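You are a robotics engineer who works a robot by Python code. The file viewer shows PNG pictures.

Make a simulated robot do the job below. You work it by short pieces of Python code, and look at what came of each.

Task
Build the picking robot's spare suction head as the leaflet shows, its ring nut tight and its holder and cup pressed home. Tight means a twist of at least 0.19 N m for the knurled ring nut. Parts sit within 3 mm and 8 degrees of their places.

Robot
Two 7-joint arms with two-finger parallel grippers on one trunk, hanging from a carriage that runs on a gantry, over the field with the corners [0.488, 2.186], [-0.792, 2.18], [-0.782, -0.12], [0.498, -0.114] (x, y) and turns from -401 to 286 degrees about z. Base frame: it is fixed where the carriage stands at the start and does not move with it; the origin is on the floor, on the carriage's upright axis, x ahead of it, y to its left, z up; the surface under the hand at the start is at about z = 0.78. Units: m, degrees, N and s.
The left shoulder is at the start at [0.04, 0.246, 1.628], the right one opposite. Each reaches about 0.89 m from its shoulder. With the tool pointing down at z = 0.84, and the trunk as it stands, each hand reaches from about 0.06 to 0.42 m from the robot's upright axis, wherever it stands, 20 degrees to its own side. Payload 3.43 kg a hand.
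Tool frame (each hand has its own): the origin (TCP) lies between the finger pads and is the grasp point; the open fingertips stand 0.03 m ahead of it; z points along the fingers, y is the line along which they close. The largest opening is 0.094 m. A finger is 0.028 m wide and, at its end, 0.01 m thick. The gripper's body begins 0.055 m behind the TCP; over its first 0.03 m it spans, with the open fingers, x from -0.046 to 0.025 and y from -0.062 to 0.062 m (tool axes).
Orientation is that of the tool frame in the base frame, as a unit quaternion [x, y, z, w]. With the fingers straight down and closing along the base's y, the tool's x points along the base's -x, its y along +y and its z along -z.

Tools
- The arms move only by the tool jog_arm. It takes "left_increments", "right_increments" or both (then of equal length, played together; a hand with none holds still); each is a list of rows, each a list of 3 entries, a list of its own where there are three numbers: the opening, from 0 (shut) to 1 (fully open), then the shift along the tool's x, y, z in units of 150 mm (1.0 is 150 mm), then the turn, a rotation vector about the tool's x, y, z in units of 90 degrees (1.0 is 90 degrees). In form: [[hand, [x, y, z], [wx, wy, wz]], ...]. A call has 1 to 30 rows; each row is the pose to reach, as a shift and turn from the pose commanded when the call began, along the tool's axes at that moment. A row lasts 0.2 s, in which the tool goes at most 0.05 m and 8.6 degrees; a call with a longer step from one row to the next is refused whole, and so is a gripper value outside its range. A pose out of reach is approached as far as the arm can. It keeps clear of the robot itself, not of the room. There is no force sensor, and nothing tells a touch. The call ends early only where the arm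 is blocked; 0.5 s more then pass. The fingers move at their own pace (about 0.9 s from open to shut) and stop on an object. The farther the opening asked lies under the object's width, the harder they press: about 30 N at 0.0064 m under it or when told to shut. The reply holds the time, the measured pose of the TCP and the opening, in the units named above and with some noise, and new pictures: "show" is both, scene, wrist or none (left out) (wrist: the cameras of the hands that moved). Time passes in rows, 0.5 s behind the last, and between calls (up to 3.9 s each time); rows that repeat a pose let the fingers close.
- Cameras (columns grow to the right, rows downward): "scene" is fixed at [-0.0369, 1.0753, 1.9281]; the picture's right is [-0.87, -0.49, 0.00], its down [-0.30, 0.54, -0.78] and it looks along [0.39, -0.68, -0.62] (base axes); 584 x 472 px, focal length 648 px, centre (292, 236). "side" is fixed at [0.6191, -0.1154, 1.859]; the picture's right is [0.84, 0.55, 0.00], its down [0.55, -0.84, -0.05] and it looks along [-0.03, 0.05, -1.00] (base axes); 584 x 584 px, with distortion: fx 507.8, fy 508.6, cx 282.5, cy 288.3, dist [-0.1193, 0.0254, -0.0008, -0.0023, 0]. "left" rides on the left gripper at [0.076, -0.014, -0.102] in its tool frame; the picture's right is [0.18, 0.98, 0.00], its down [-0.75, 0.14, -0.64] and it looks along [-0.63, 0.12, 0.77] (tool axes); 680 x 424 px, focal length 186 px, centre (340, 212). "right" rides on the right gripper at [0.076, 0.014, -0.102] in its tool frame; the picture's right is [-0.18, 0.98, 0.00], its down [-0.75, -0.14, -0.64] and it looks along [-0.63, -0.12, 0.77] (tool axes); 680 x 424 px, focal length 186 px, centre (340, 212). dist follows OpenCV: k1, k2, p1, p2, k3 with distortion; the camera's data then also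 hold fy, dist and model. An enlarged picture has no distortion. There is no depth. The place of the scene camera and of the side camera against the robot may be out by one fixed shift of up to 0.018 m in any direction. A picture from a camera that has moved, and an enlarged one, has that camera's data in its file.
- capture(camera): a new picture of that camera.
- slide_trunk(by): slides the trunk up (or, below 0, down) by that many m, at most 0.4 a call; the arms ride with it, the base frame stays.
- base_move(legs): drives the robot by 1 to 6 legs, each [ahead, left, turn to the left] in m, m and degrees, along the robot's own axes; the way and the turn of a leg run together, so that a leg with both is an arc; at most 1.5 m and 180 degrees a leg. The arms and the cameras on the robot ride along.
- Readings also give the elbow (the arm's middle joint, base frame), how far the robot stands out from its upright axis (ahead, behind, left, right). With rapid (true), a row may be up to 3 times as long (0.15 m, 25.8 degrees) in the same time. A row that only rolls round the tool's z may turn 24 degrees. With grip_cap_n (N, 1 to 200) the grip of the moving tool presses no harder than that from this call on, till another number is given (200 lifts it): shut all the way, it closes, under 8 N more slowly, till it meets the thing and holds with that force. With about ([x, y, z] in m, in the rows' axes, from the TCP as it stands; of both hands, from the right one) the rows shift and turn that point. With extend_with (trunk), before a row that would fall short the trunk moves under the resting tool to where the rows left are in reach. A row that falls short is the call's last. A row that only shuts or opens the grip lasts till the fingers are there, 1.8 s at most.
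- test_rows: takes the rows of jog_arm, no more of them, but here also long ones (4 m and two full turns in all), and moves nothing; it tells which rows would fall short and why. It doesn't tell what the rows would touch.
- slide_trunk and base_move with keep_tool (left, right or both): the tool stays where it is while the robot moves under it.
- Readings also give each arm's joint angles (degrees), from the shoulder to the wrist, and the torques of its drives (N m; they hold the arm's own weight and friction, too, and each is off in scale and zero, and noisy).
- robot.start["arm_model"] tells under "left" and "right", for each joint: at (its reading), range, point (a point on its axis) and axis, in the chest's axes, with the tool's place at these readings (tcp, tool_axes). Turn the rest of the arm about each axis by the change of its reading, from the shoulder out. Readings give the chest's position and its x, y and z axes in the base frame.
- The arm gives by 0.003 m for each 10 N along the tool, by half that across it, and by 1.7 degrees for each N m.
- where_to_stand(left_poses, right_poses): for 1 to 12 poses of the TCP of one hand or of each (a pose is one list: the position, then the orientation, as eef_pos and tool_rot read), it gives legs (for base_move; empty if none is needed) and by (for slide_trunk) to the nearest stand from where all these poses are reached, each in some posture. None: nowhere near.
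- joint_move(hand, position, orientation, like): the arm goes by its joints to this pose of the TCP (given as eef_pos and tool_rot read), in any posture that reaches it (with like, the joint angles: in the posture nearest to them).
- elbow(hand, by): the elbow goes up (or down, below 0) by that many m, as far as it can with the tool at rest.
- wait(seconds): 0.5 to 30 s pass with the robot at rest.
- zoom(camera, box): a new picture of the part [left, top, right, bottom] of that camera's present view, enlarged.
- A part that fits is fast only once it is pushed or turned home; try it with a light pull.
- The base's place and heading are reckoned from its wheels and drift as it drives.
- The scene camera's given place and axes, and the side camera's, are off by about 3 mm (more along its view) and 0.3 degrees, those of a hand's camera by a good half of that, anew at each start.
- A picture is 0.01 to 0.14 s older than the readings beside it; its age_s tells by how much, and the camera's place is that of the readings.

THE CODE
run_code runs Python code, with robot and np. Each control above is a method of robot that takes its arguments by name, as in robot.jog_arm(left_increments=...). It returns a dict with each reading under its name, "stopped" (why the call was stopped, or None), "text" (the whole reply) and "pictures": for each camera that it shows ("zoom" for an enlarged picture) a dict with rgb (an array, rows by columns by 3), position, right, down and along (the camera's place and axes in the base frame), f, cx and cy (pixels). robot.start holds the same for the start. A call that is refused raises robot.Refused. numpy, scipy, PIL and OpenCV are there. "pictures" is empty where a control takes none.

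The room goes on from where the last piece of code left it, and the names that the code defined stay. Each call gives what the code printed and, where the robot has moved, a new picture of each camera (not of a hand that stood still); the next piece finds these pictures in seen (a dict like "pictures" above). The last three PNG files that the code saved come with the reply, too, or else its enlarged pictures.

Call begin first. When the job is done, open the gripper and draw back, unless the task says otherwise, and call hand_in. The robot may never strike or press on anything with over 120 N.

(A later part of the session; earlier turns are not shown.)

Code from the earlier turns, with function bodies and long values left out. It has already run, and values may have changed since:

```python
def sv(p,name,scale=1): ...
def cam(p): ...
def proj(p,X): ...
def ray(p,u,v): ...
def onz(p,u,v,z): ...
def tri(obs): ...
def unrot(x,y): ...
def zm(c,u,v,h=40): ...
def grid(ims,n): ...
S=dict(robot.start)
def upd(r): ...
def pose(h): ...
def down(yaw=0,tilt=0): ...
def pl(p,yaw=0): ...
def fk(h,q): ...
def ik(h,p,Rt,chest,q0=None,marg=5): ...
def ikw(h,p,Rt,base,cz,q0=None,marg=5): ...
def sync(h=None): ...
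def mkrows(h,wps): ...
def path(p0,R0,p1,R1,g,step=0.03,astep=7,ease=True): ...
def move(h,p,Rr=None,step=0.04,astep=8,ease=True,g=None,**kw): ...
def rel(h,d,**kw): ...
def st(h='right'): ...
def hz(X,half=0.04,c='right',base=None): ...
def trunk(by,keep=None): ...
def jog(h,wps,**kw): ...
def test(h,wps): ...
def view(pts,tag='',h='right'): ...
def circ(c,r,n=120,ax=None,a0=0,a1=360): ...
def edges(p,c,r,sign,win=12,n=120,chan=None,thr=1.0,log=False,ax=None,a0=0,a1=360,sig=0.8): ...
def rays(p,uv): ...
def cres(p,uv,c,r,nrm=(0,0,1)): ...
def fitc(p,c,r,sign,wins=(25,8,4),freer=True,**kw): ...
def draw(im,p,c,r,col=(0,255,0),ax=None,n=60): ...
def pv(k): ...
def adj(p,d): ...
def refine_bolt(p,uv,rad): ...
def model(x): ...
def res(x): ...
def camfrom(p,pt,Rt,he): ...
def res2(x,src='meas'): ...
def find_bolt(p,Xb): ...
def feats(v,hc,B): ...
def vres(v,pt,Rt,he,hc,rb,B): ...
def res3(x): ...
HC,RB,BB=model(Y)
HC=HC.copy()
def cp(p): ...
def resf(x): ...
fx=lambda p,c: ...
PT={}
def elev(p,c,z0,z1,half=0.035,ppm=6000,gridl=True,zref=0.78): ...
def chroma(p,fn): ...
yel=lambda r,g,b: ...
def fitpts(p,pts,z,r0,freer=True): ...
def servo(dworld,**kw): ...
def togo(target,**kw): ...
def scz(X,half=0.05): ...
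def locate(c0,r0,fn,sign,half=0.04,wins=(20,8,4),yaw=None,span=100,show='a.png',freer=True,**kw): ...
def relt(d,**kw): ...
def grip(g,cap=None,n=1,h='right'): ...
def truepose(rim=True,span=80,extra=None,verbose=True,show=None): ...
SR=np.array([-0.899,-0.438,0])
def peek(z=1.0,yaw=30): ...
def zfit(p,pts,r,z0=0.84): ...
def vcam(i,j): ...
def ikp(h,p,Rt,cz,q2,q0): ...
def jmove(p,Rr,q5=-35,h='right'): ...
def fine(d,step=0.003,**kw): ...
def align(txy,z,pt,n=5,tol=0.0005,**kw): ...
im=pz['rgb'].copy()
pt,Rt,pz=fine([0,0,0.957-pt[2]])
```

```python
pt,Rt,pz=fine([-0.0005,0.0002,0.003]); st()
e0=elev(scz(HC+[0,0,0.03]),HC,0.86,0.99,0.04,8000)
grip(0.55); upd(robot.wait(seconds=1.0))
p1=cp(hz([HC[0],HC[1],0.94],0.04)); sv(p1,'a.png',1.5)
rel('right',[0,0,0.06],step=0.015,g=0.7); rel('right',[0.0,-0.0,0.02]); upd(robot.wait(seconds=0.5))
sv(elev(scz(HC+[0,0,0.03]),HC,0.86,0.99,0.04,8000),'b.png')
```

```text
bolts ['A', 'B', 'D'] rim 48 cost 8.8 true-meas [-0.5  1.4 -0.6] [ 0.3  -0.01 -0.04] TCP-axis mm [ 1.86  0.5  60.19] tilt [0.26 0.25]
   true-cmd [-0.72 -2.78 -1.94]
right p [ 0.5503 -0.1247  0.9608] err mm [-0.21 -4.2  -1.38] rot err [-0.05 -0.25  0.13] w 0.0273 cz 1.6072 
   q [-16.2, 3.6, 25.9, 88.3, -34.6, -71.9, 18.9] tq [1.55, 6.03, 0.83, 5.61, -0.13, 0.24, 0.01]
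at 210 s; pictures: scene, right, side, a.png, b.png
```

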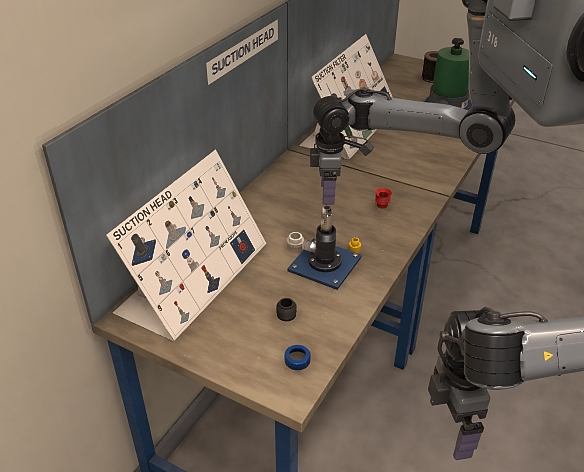

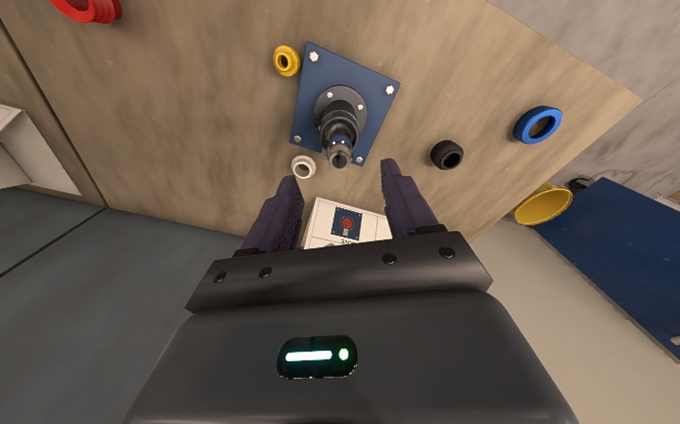

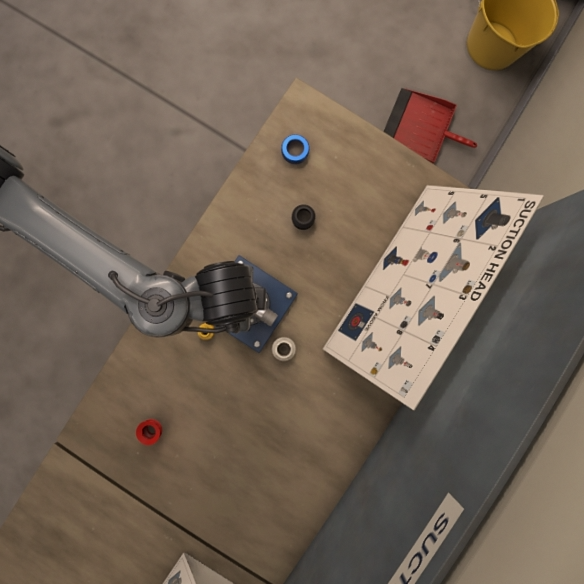

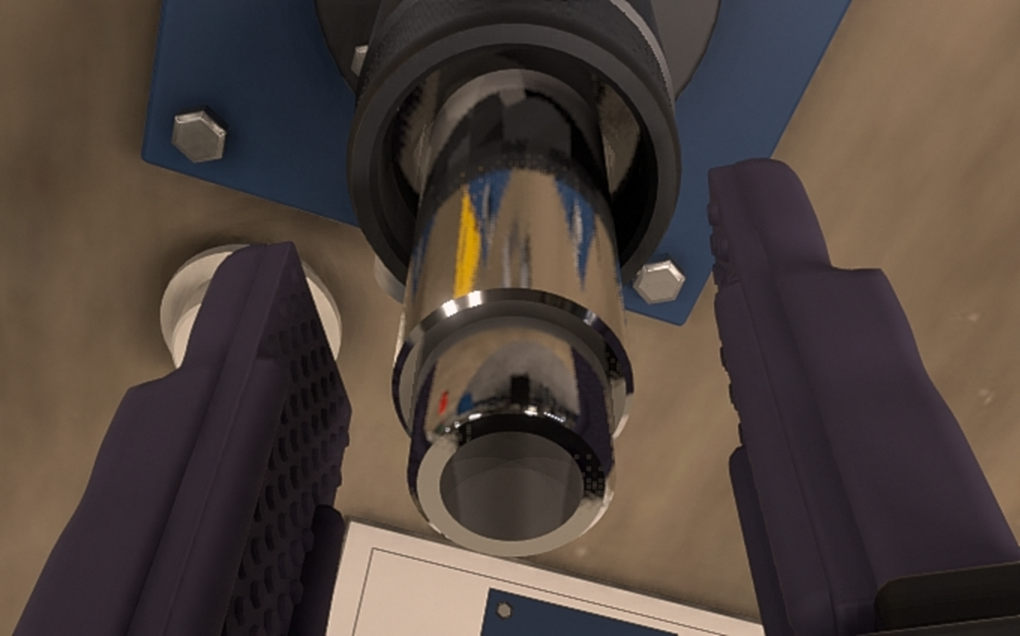

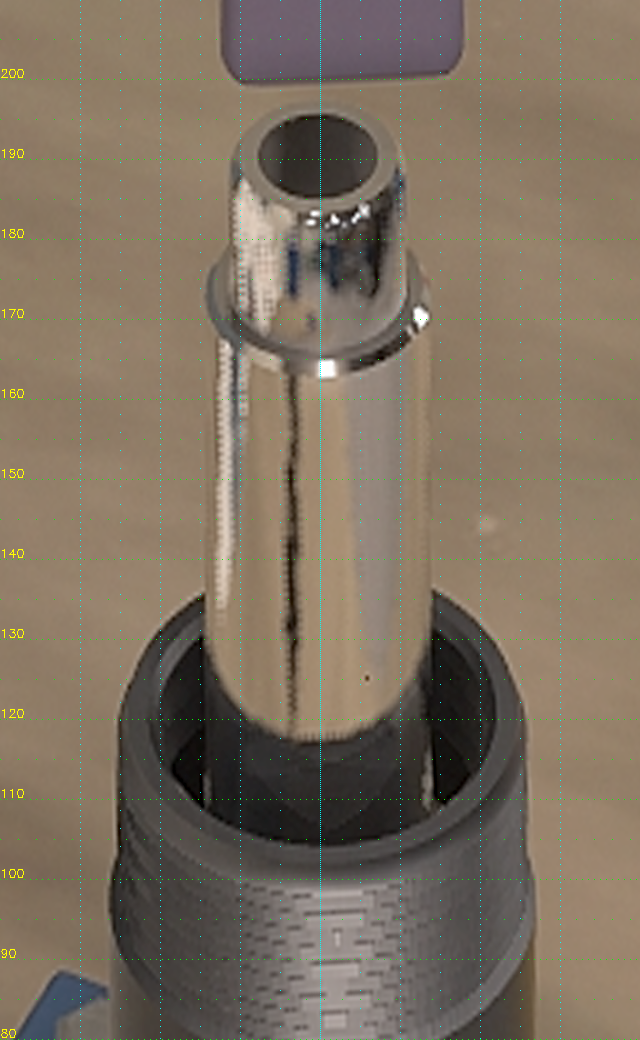

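```python
Bu=PT['bush'].copy()
move('right',[Bu[0],Bu[1],1.03],down(38),g=0.62); trunk(-0.06); 
print(test('right',[(0.62,np.r_[Bu[:2],0.825],down(38))]))
move('right',[Bu[0],Bu[1],0.875],step=0.02); upd(robot.wait(seconds=0.5)); st(); print(S['right_elbow'])
c,r,f,p=locate(Bu,0.0145,None,1,span=180,wins=(20,8,4))
sv(scz([0.6,-0.15,0.92],0.16),'b.png',1.5)
```

```text
every row is in reach
right p [ 0.6589 -0.1642  0.8758] err mm [-2.61 -2.3   0.8 ] rot err [0.07 0.15 0.17] w 0.0585 cz 1.5501 
   q [-0.8, 15.5, 28.6, 61.7, -34.5, -64.7, 4.3] tq [4.86, 12.93, 1.57, 5.81, 0.01, 0.02, 0.04]
[0.3559, -0.2273, 1.2273]
centre [ 0.6617 -0.1611  0.8081] r 0.01462 inl 1.0 120 in tool mm [-4.22  0.52 67.73]
at 216 s; pictures: scene, right, left, side, a.png, b.png
```

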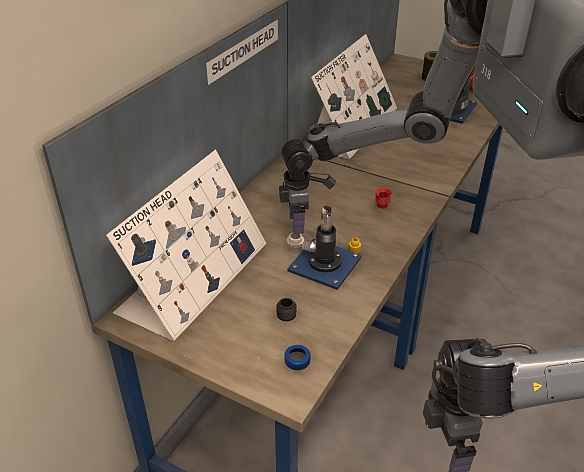

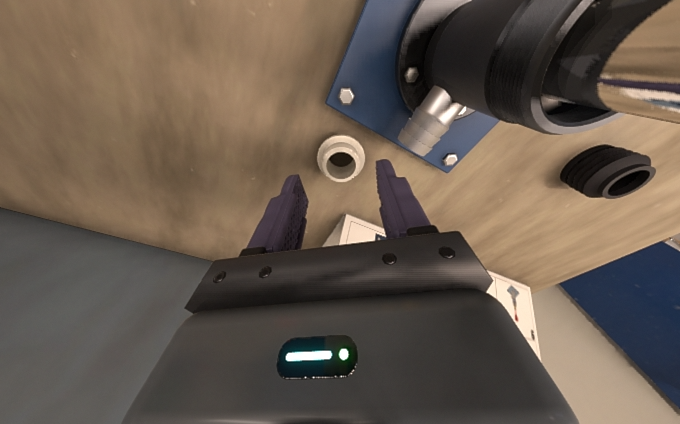

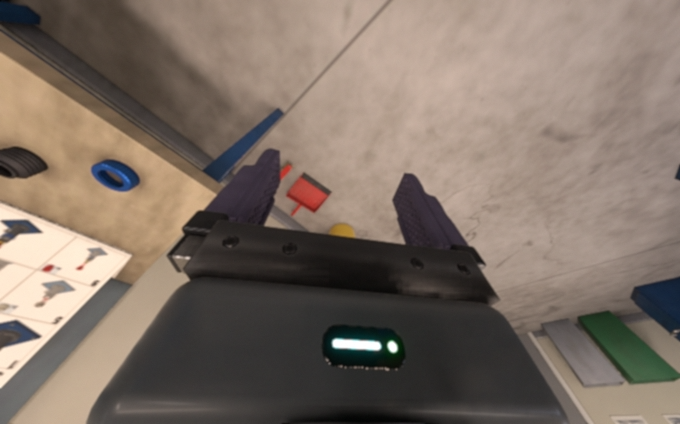

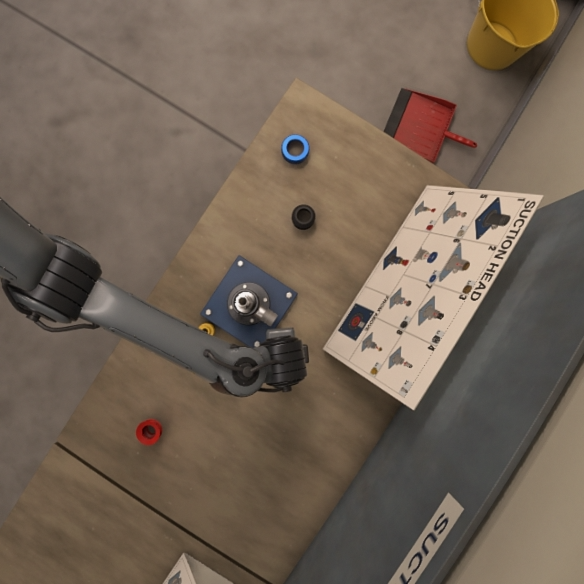

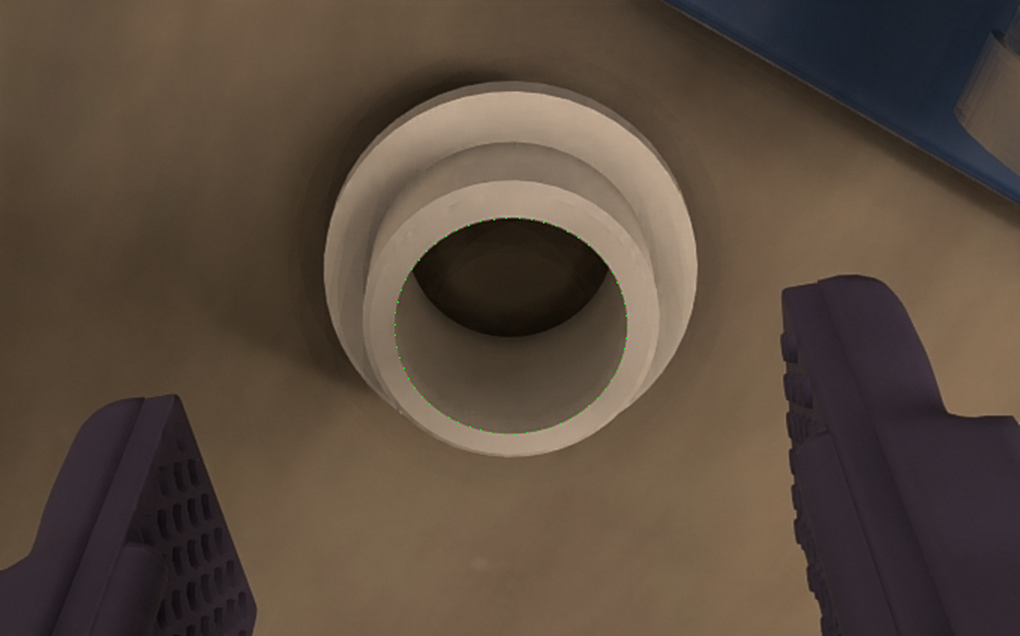

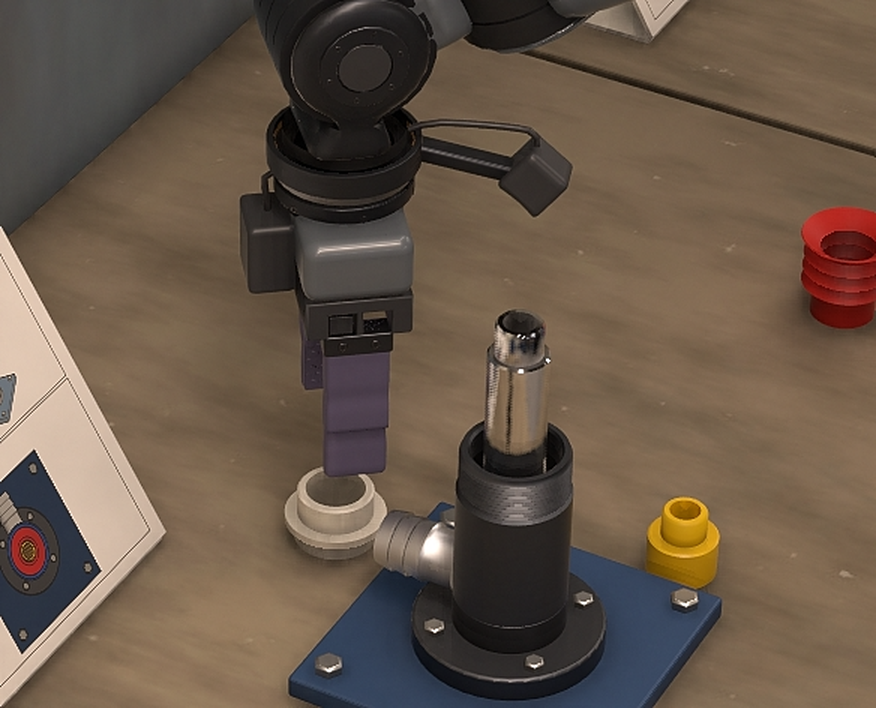

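```python
Bu=c.copy()
togo([Bu[0],Bu[1],0.845],step=0.015); upd(robot.wait(seconds=0.5))
c,r,f,p=locate(Bu,0.0146,None,1,span=180,wins=(25,8,4),show=None)
assert f>0.8 and np.linalg.norm(c-Bu)<0.004
togo([c[0],c[1],0.8265],step=0.008); upd(robot.wait(seconds=0.5)); st()
c,r,f,p=locate(c,0.0146,None,1,span=180,wins=(25,8,4))
sv(elev(scz(Bu),Bu,0.76,0.87,0.04,8000),'b.png')
```

```text
centre [ 0.6625 -0.1621  0.8081] r 0.01455 inl 0.99 118 in tool mm [ 0.71 -0.35 35.24]
right p [ 0.6611 -0.1621  0.826 ] err mm [-2.8  -2.63 -1.4 ] rot err [0.03 0.25 0.17] w 0.0585 cz 1.5501 
   q [4.7, 18.2, 21.8, 45.7, -26.5, -54.3, -0.4] tq [5.57, 14.1, 1.39, 5.1, 0.0, 0.02, 0.05]
centre [ 0.6622 -0.1621  0.8081] r 0.01461 inl 0.99 118 in tool mm [-0.91 -0.7  17.93]
at 219 s; pictures: scene, right, side, a.png, b.png
```

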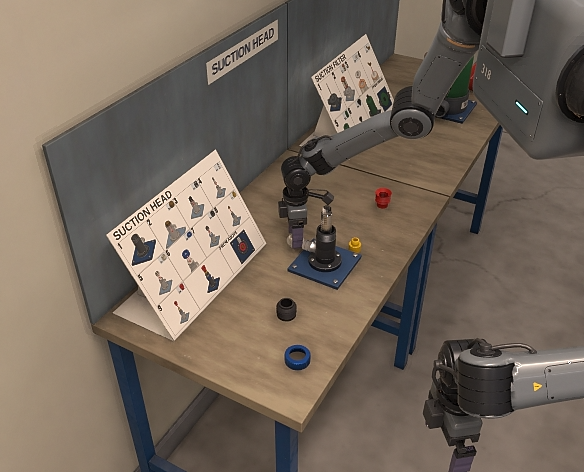

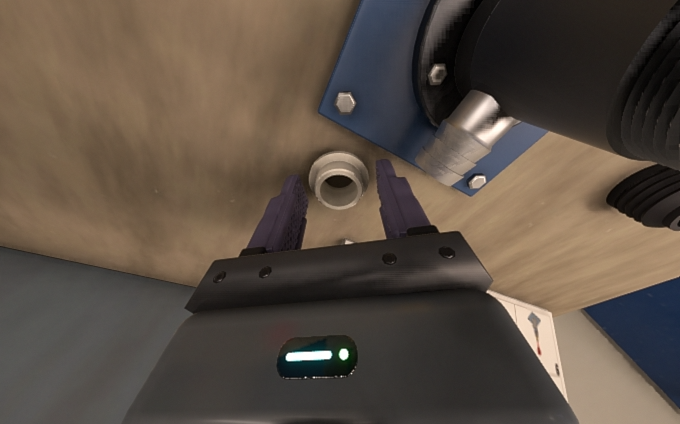

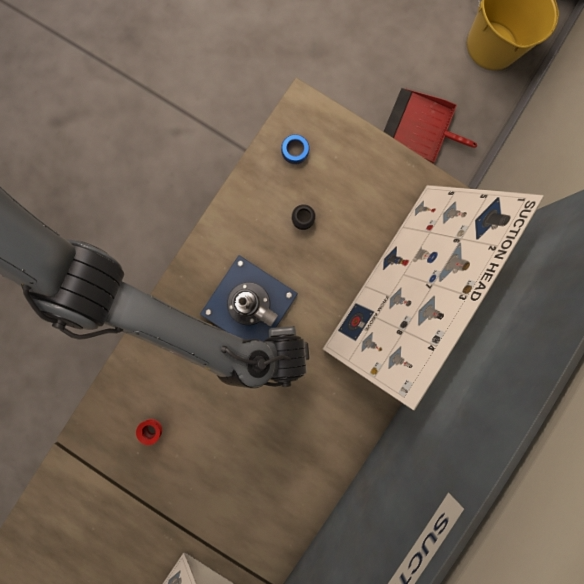

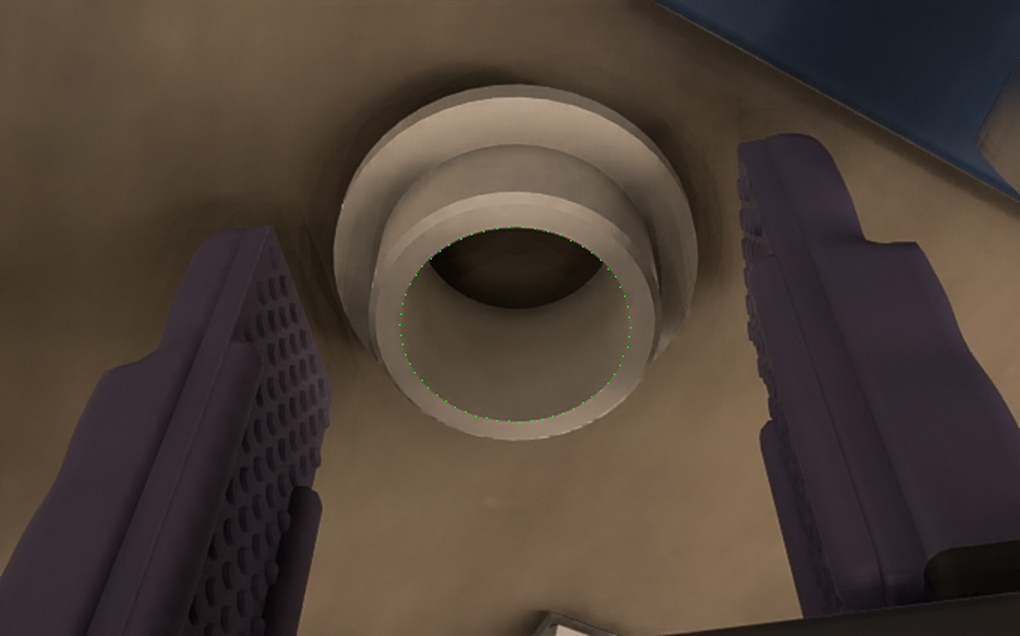

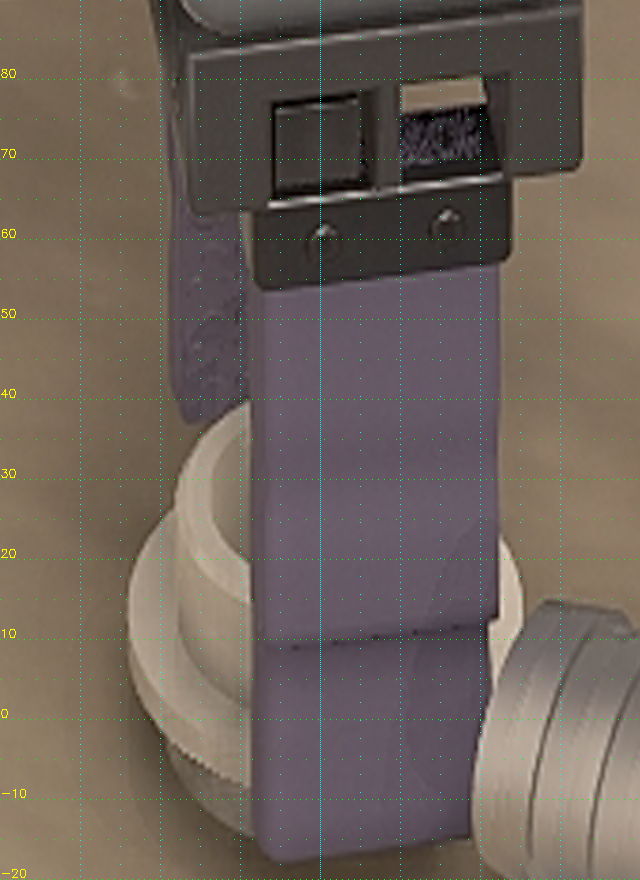

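```python
print(grip(0,15)); upd(robot.wait(seconds=0.7)); st()
assert 0.031<S['right_grip_width']<0.039
rel('right',[0,0,0.015],step=0.008); rel('right',[0.005,-0.003,0.06],step=0.02); trunk(0.07); move('right',[Bu[0],Bu[1],1.045],step=0.03); st()
move('right',[HC[0],HC[1],1.045],down(30),step=0.025); togo([HC[0],HC[1],1.026],step=0.008); upd(robot.wait(seconds=0.5)); st()
pt,Rt=pose('right'); c,r,f,p=locate(pt+Rt.apply([0,0,0.018]),0.0146,None,1,span=180,wins=(25,8,4),show=None)
pt,Rt,pz=truepose(span=60)
im=pz['rgb'].copy(); draw(im,pz,HC,RB); draw(im,pz,[HC[0],HC[1],0.9703],0.0105,(255,0,0)); sv(im,'a.png',1.5)
sv(elev(scz(HC+[0,0,0.06]),HC,0.89,1.02,0.04,8000),'b.png')
```

```text
0.0354
right p [ 0.6601 -0.1624  0.8262] err mm [-3.8  -2.93 -1.2 ] rot err [0.03 0.25 0.17] w 0.0354 cz 1.5501 
   q [4.7, 18.2, 21.8, 45.7, -26.5, -54.3, -0.4] tq [5.74, 13.76, 1.48, 5.12, 0.01, -0.01, 0.03]
right p [ 0.6572 -0.1645  1.044 ] err mm [-4.52 -3.4  -1.  ] rot err [0.07 0.15 0.07] w 0.0354 cz 1.6162 
   q [1.1, 5.3, 46.4, 83.1, -53.0, -86.4, 8.2] tq [5.39, 12.19, 0.14, 6.3, 0.09, -0.1, 0.02]
right p [ 0.5479 -0.1226  1.0263] err mm [-4.45 -4.04  0.5 ] rot err [ 0.06 -0.22  0.02] w 0.0354 cz 1.6162 
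   q [-14.4, -4.0, 36.1, 99.0, -46.5, -82.5, 20.2] tq [2.42, 5.01, 0.5, 6.56, -0.01, -0.01, 0.03]
centre [ 0.5506 -0.1215  1.0083] r 0.01629 inl 0.72 50 in tool mm [-2.88 -0.36 18.01]
bolts ['A', 'B', 'D'] rim 56 cost 5.8 true-meas [0.4 0.5 0.4] [-0.08  0.07  0.04] TCP-axis mm [  0.36   1.65 126.69] tilt [ 0.15 -0.02]
at 230 s; pictures: scene, right, left, side, a.png, b.png
```

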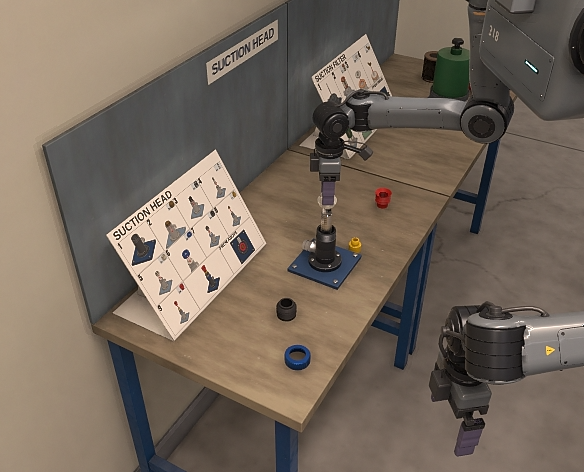

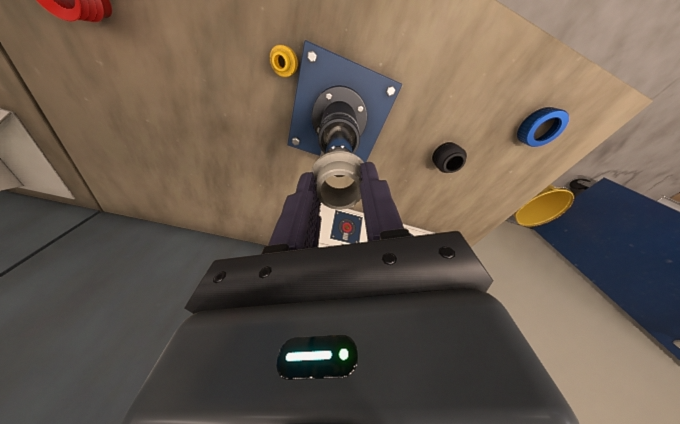

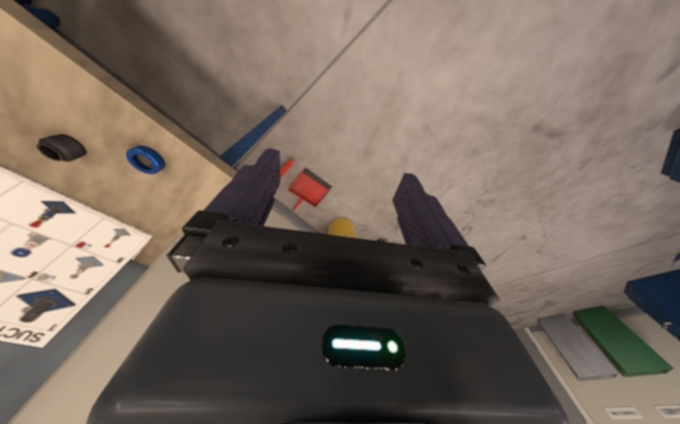

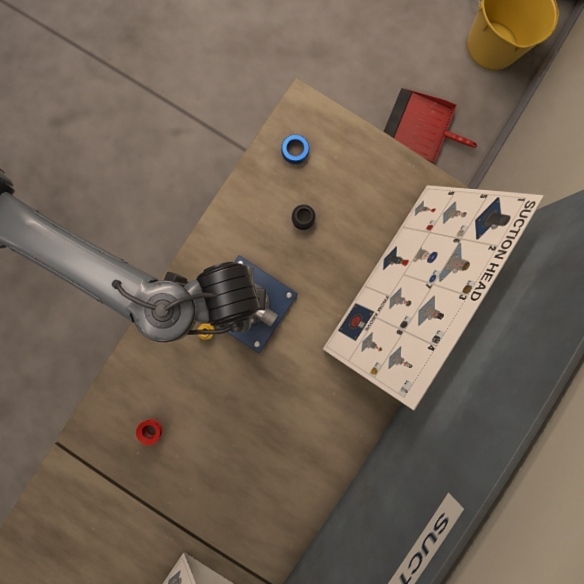

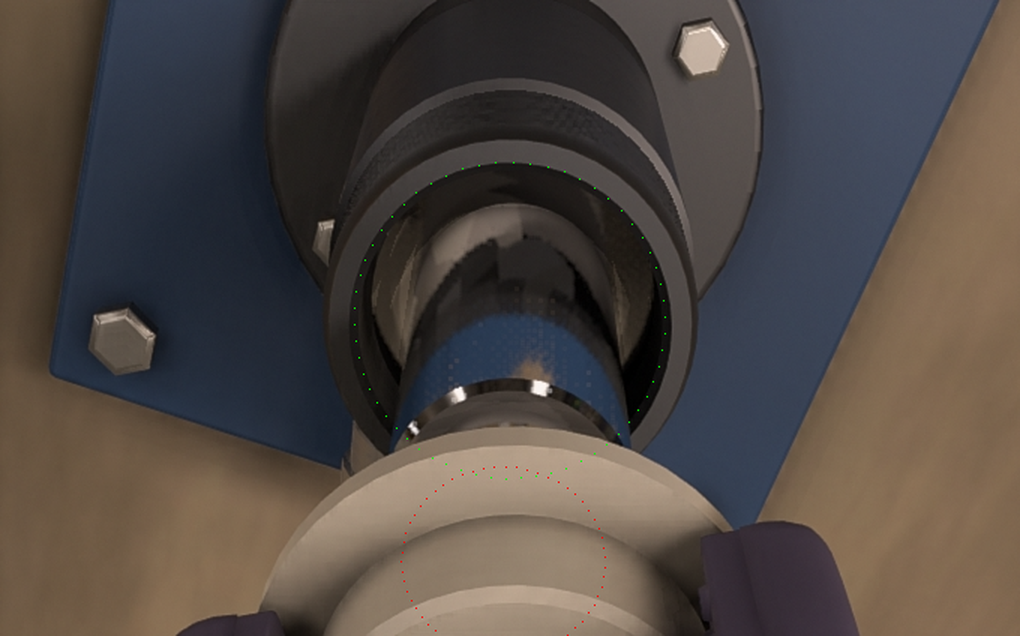

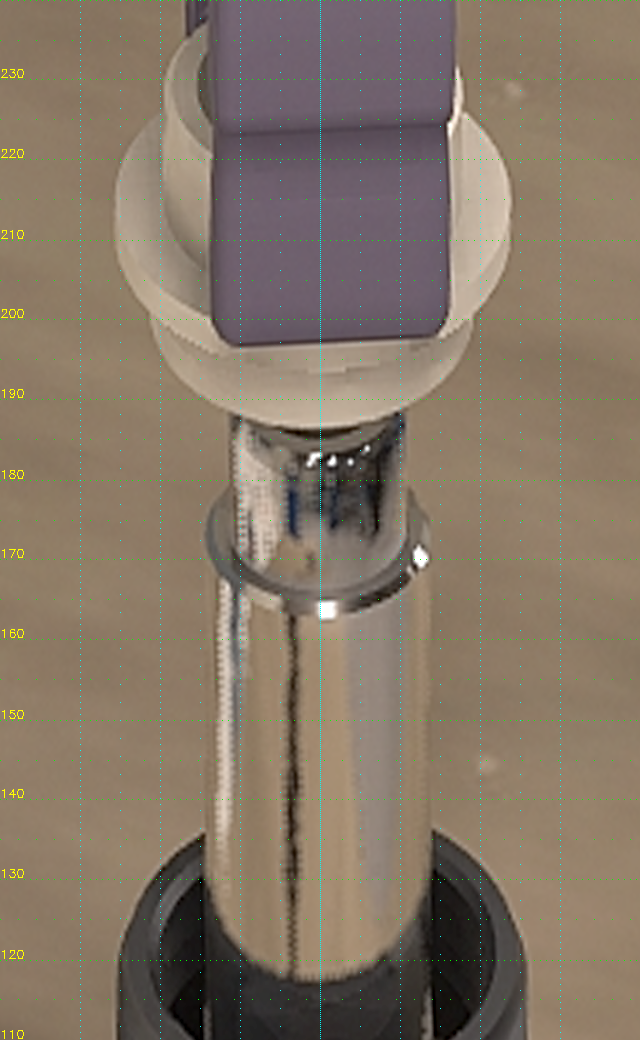

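```python
pt,Rt,pz=align([-0.0002,0.0011],1.003,pt,span=55,tol=0.0004)
e0=elev(scz(HC+[0,0,0.06]),HC,0.89,1.02,0.04,8000)
pt,Rt,pz=fine([0,0,-0.008],span=55,step=0.002); st()
sv(pz,'a.png',1.5)
sv(grid([e0,elev(scz(HC+[0,0,0.06]),HC,0.89,1.02,0.04,8000)],2),'b.png')
```

```text
bolts ['A', 'B', 'D'] rim 58 cost 5.8 true-meas [-0.1  0.6 -0.5] [-0.07  0.07  0.04] TCP-axis mm [  1.05   2.06 103.  ] tilt [ 0.15 -0.01]
   true-cmd [-2.94 -2.72  1.  ]
bolts ['A', 'B', 'D'] rim 58 cost 6.5 true-meas [-0.3  1.1 -0.6] [-0.08  0.07  0.05] TCP-axis mm [ -0.78   1.1  102.97] tilt [ 0.15 -0.02]
   true-cmd [-3.77 -2.91  1.02]
bolts ['A', 'B', 'D'] rim 58 cost 5.9 true-meas [ 0.2  1.4 -0.4] [-0.06  0.05  0.03] TCP-axis mm [  0.19   1.62 101.8 ] tilt [ 0.17 -0.  ]
   true-cmd [-3.26 -2.39 -0.12]
bolts ['A', 'B', 'D'] rim 60 cost 6.9 true-meas [0.8 1.6 0.2] [-0.06  0.07  0.02] TCP-axis mm [  0.25   1.72 102.51] tilt [ 0.15 -0.  ]
   true-cmd [-2.89 -1.87 -0.56]
bolts ['A', 'B', 'D'] rim 59 cost 6.5 true-meas [ 0.1  1.  -0.2] [-0.07  0.06  0.06] TCP-axis mm [  0.21   0.83 103.43] tilt [ 0.16 -0.01]
   true-cmd [-2.57 -2.27 -0.07]
bolts ['A', 'B', 'D'] rim 58 cost 6.8 true-meas [0.4 1.6 0. ] [-0.06  0.06  0.07] TCP-axis mm [-0.49  0.18 95.06] tilt [0.16 0.  ]
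   true-cmd [-3.28 -2.92 -0.44]
right p [ 0.547  -0.1252  0.9951] err mm [-3.71 -4.52 -0.46] rot err [ 0.06 -0.22  0.02] w 0.0354 cz 1.6162 
   q [-16.4, 1.1, 30.0, 93.4, -41.2, -76.1, 21.4] tq [1.98, 6.51, 0.96, 6.4, -0.01, -0.05, 0.01]
at 239 s; pictures: scene, right, side, a.png, b.png
```

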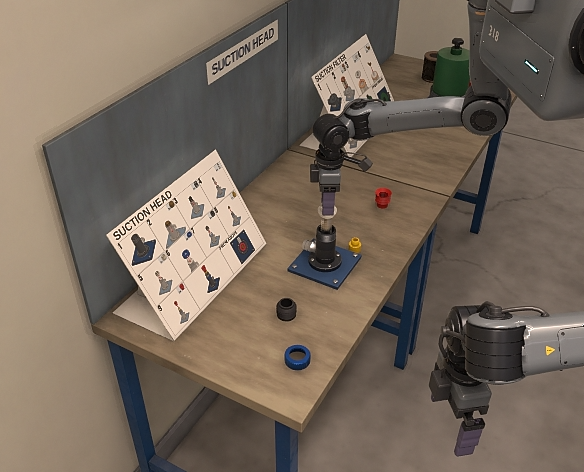

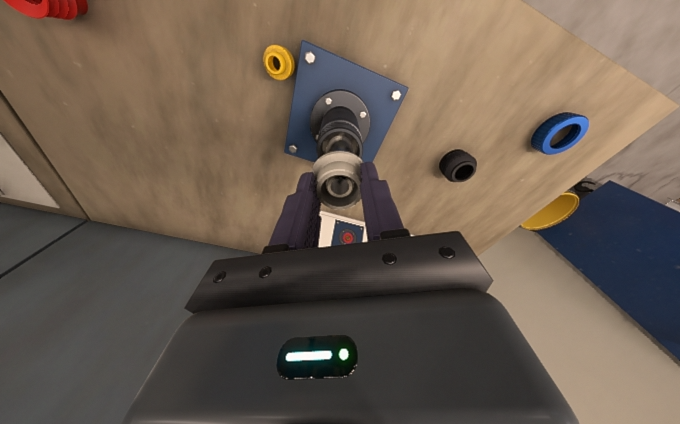

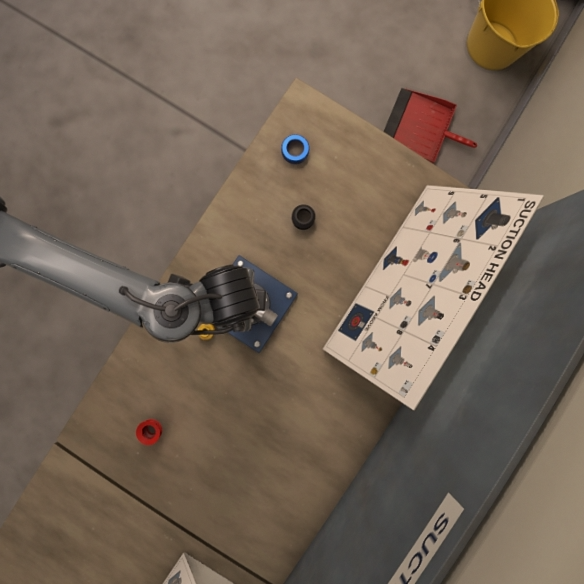

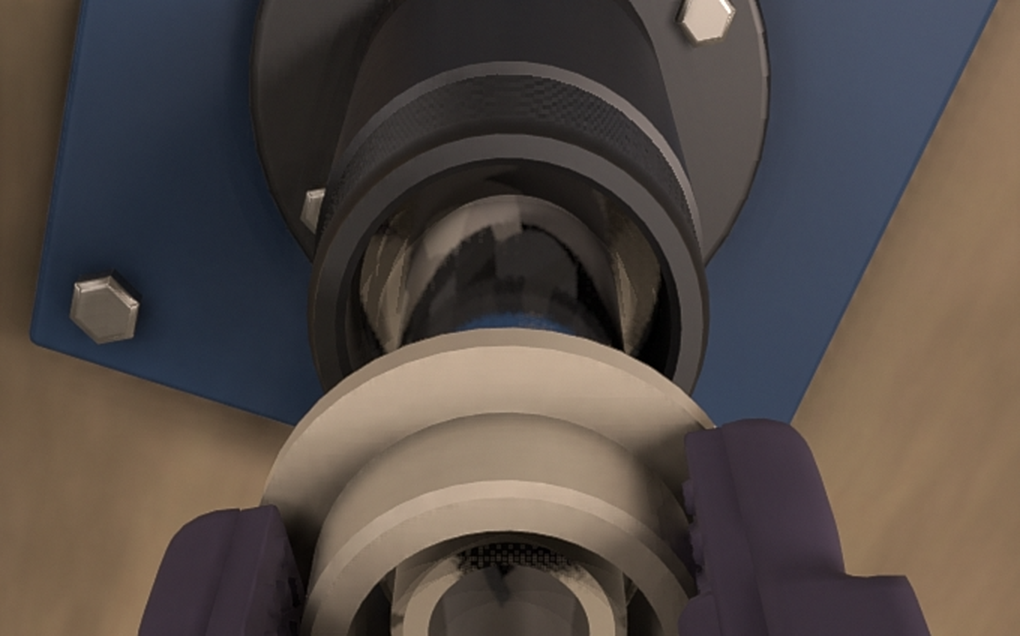

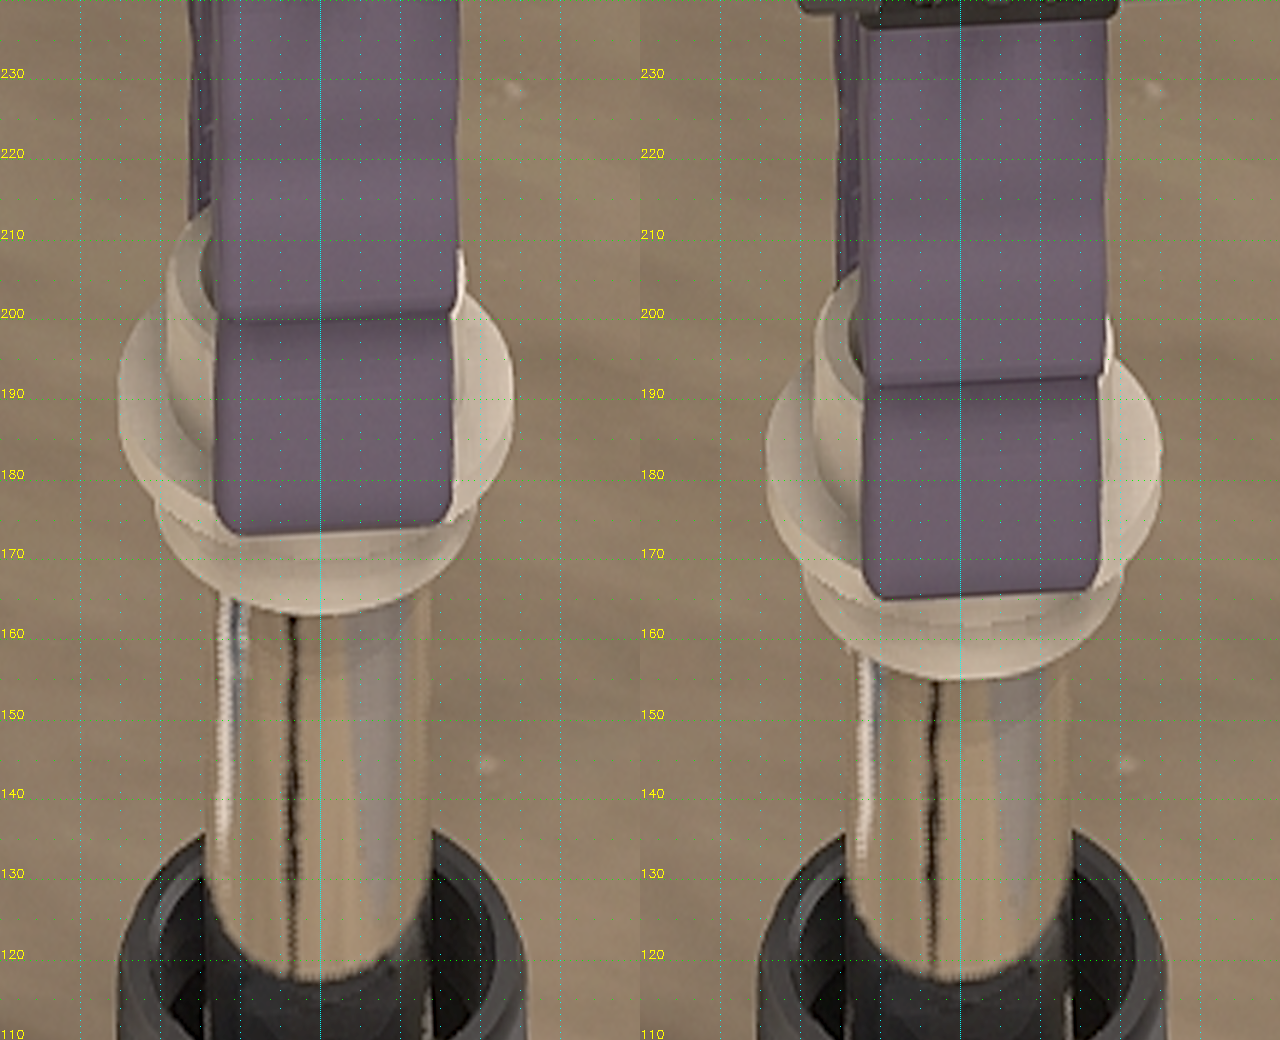

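```python
tg=HC[:2]+[-0.0002,0.0004]
for zt in (0.982,0.968,0.951):
    pt,Rt,pz=fine(np.r_[0.6*(tg-pt[:2]),zt-pt[2]],step=0.004,span=50,rim=zt>0.96); st()
    assert abs(pt[2]-zt)<0.002
sv(pz,'a.png',1.5)
sv(elev(scz(HC+[0,0,0.03]),HC,0.86,0.99,0.04,8000),'b.png')
```

```text
bolts ['A', 'B', 'D'] rim 58 cost 4.2 true-meas [ 0.7 -0.1 -0.3] [-0.06  0.03  0.03] TCP-axis mm [-0.62  0.27 81.82] tilt [0.19 0.  ]
   true-cmd [-3.58 -2.97 -0.57]
right p [ 0.5466 -0.1234  0.9822] err mm [-4.29 -2.85 -0.24] rot err [ 0.06 -0.22  0.02] w 0.0354 cz 1.6162 
   q [-16.7, 2.9, 27.7, 90.8, -38.8, -73.5, 21.4] tq [2.13, 6.87, 1.3, 6.06, 0.0, -0.07, 0.03]
bolts ['A', 'B', 'D'] rim 55 cost 4.1 true-meas [-0.2  0.5 -0.4] [-0.07  0.07  0.07] TCP-axis mm [ 0.39  1.46 68.27] tilt [ 0.15 -0.01]
   true-cmd [-2.82 -1.85 -0.24]
right p [ 0.5485 -0.1228  0.9687] err mm [-2.64 -2.33  0.13] rot err [ 0.06 -0.22  0.02] w 0.0354 cz 1.6162 
   q [-16.4, 4.6, 25.3, 87.9, -36.3, -71.1, 21.3] tq [2.28, 7.12, 1.19, 6.24, 0.01, 0.1, 0.04]
bolts ['A', 'B', 'D'] rim 0 cost 2.1 true-meas [-0.   0.7 -1.5] [ 0.05  0.03 -0.01] TCP-axis mm [ 0.54  0.41 51.72] tilt [0.2  0.11]
   true-cmd [-2.32 -2.27  0.54]
right p [ 0.5485 -0.1241  0.9533] err mm [-2.28 -3.    2.06] rot err [ 0.06 -0.22  0.13] w 0.0354 cz 1.6162 
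   q [-16.2, 6.3, 22.9, 84.4, -33.6, -68.1, 20.8] tq [1.96, 7.5, 1.54, 6.13, 0.02, 0.03, 0.04]
at 245 s; pictures: scene, right, side, a.png, b.png
```

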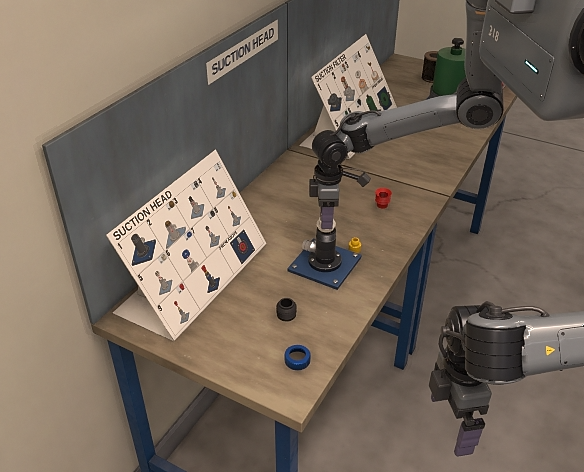

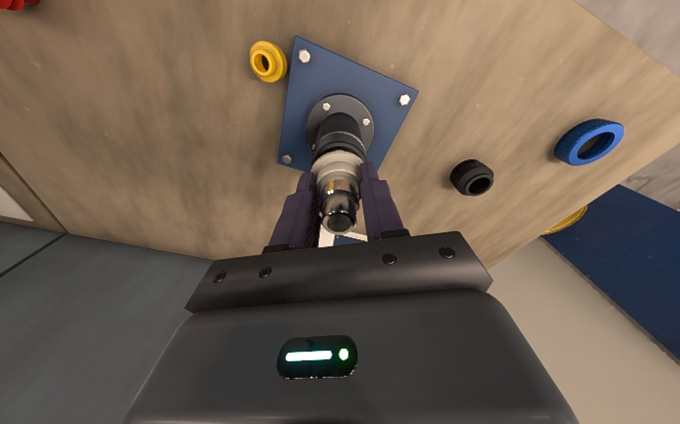

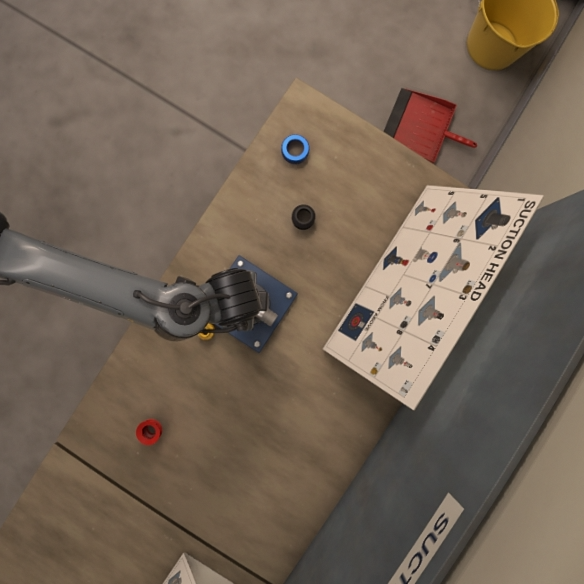

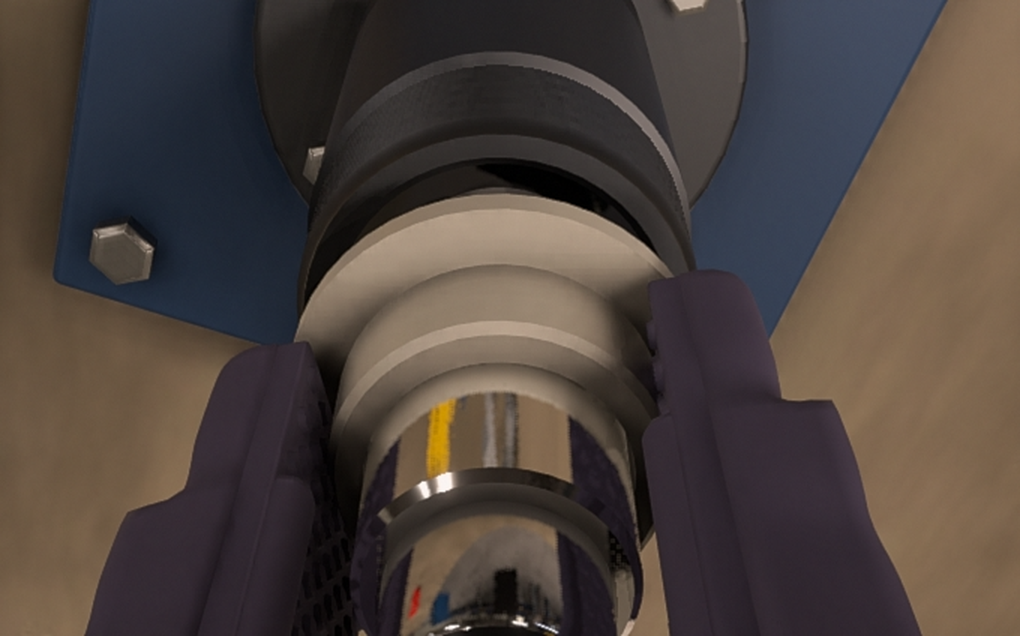

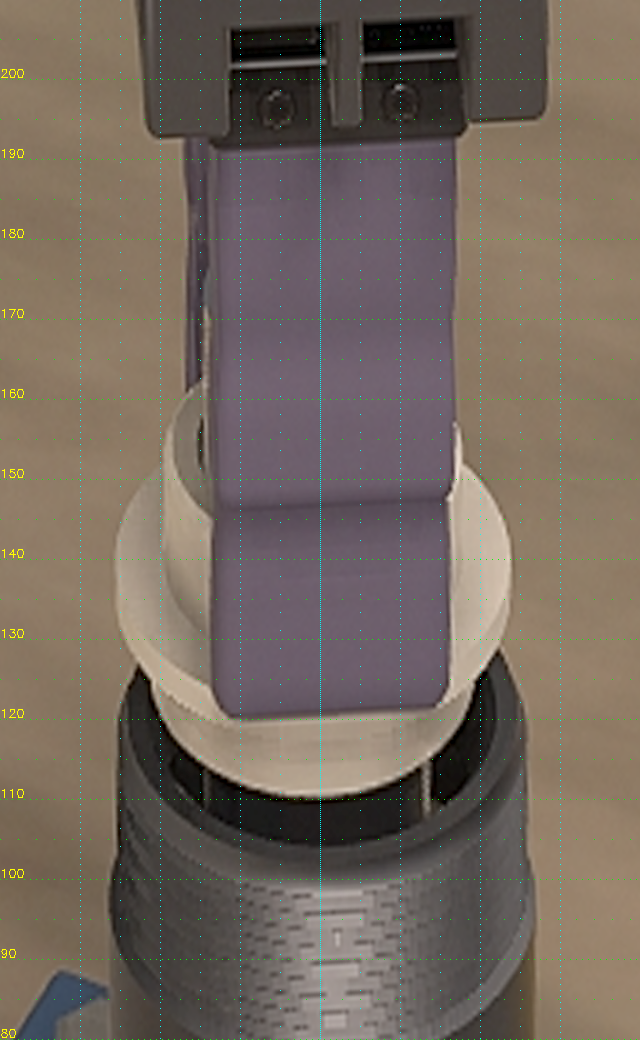

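```python
pt,Rt,pz=fine(SR*0.001+[0,0,-0.007],step=0.002,rim=False); st()
e0=elev(scz(HC+[0,0,0.03]),HC,0.86,0.99,0.04,8000)
pt,Rt,pz=fine([0,0,-0.007],step=0.002,rim=False); st()
sv(pz,'a.png',1.5)
sv(grid([e0,elev(scz(HC+[0,0,0.03]),HC,0.86,0.99,0.04,8000)],2),'b.png')
```

```text
bolts ['A', 'B', 'D'] rim 0 cost 0.9 true-meas [-0.3  0.4 -0.4] [0.03 0.03 0.01] TCP-axis mm [-0.92 -0.13 44.16] tilt [0.19 0.09]
   true-cmd [-2.88 -2.37 -0.03]
right p [ 0.5473 -0.1243  0.9446] err mm [-2.58 -2.76  0.36] rot err [ 0.06 -0.22  0.13] w 0.0354 cz 1.6162 
   q [-16.2, 6.9, 21.9, 83.0, -32.5, -66.8, 20.6] tq [2.0, 6.86, 1.25, 5.87, 0.0, -0.08, 0.02]
bolts ['A', 'B', 'D'] rim 0 cost 1.7 true-meas [-0.6  0.1 -0.9] [ 0.03  0.06 -0.01] TCP-axis mm [ 1.000e-02 -6.800e-01  3.677e+01] tilt [0.16 0.09]
   true-cmd [-1.95 -2.91 -0.42]
right p [ 0.5485 -0.1246  0.9377] err mm [-1.38 -3.06  0.46] rot err [ 0.06 -0.22  0.13] w 0.0354 cz 1.6162 
   q [-15.8, 7.5, 21.0, 81.2, -31.4, -65.5, 20.2] tq [2.3, 7.89, 1.53, 5.98, 0.03, 0.03, 0.03]
at 249 s; pictures: scene, right, side, a.png, b.png
```

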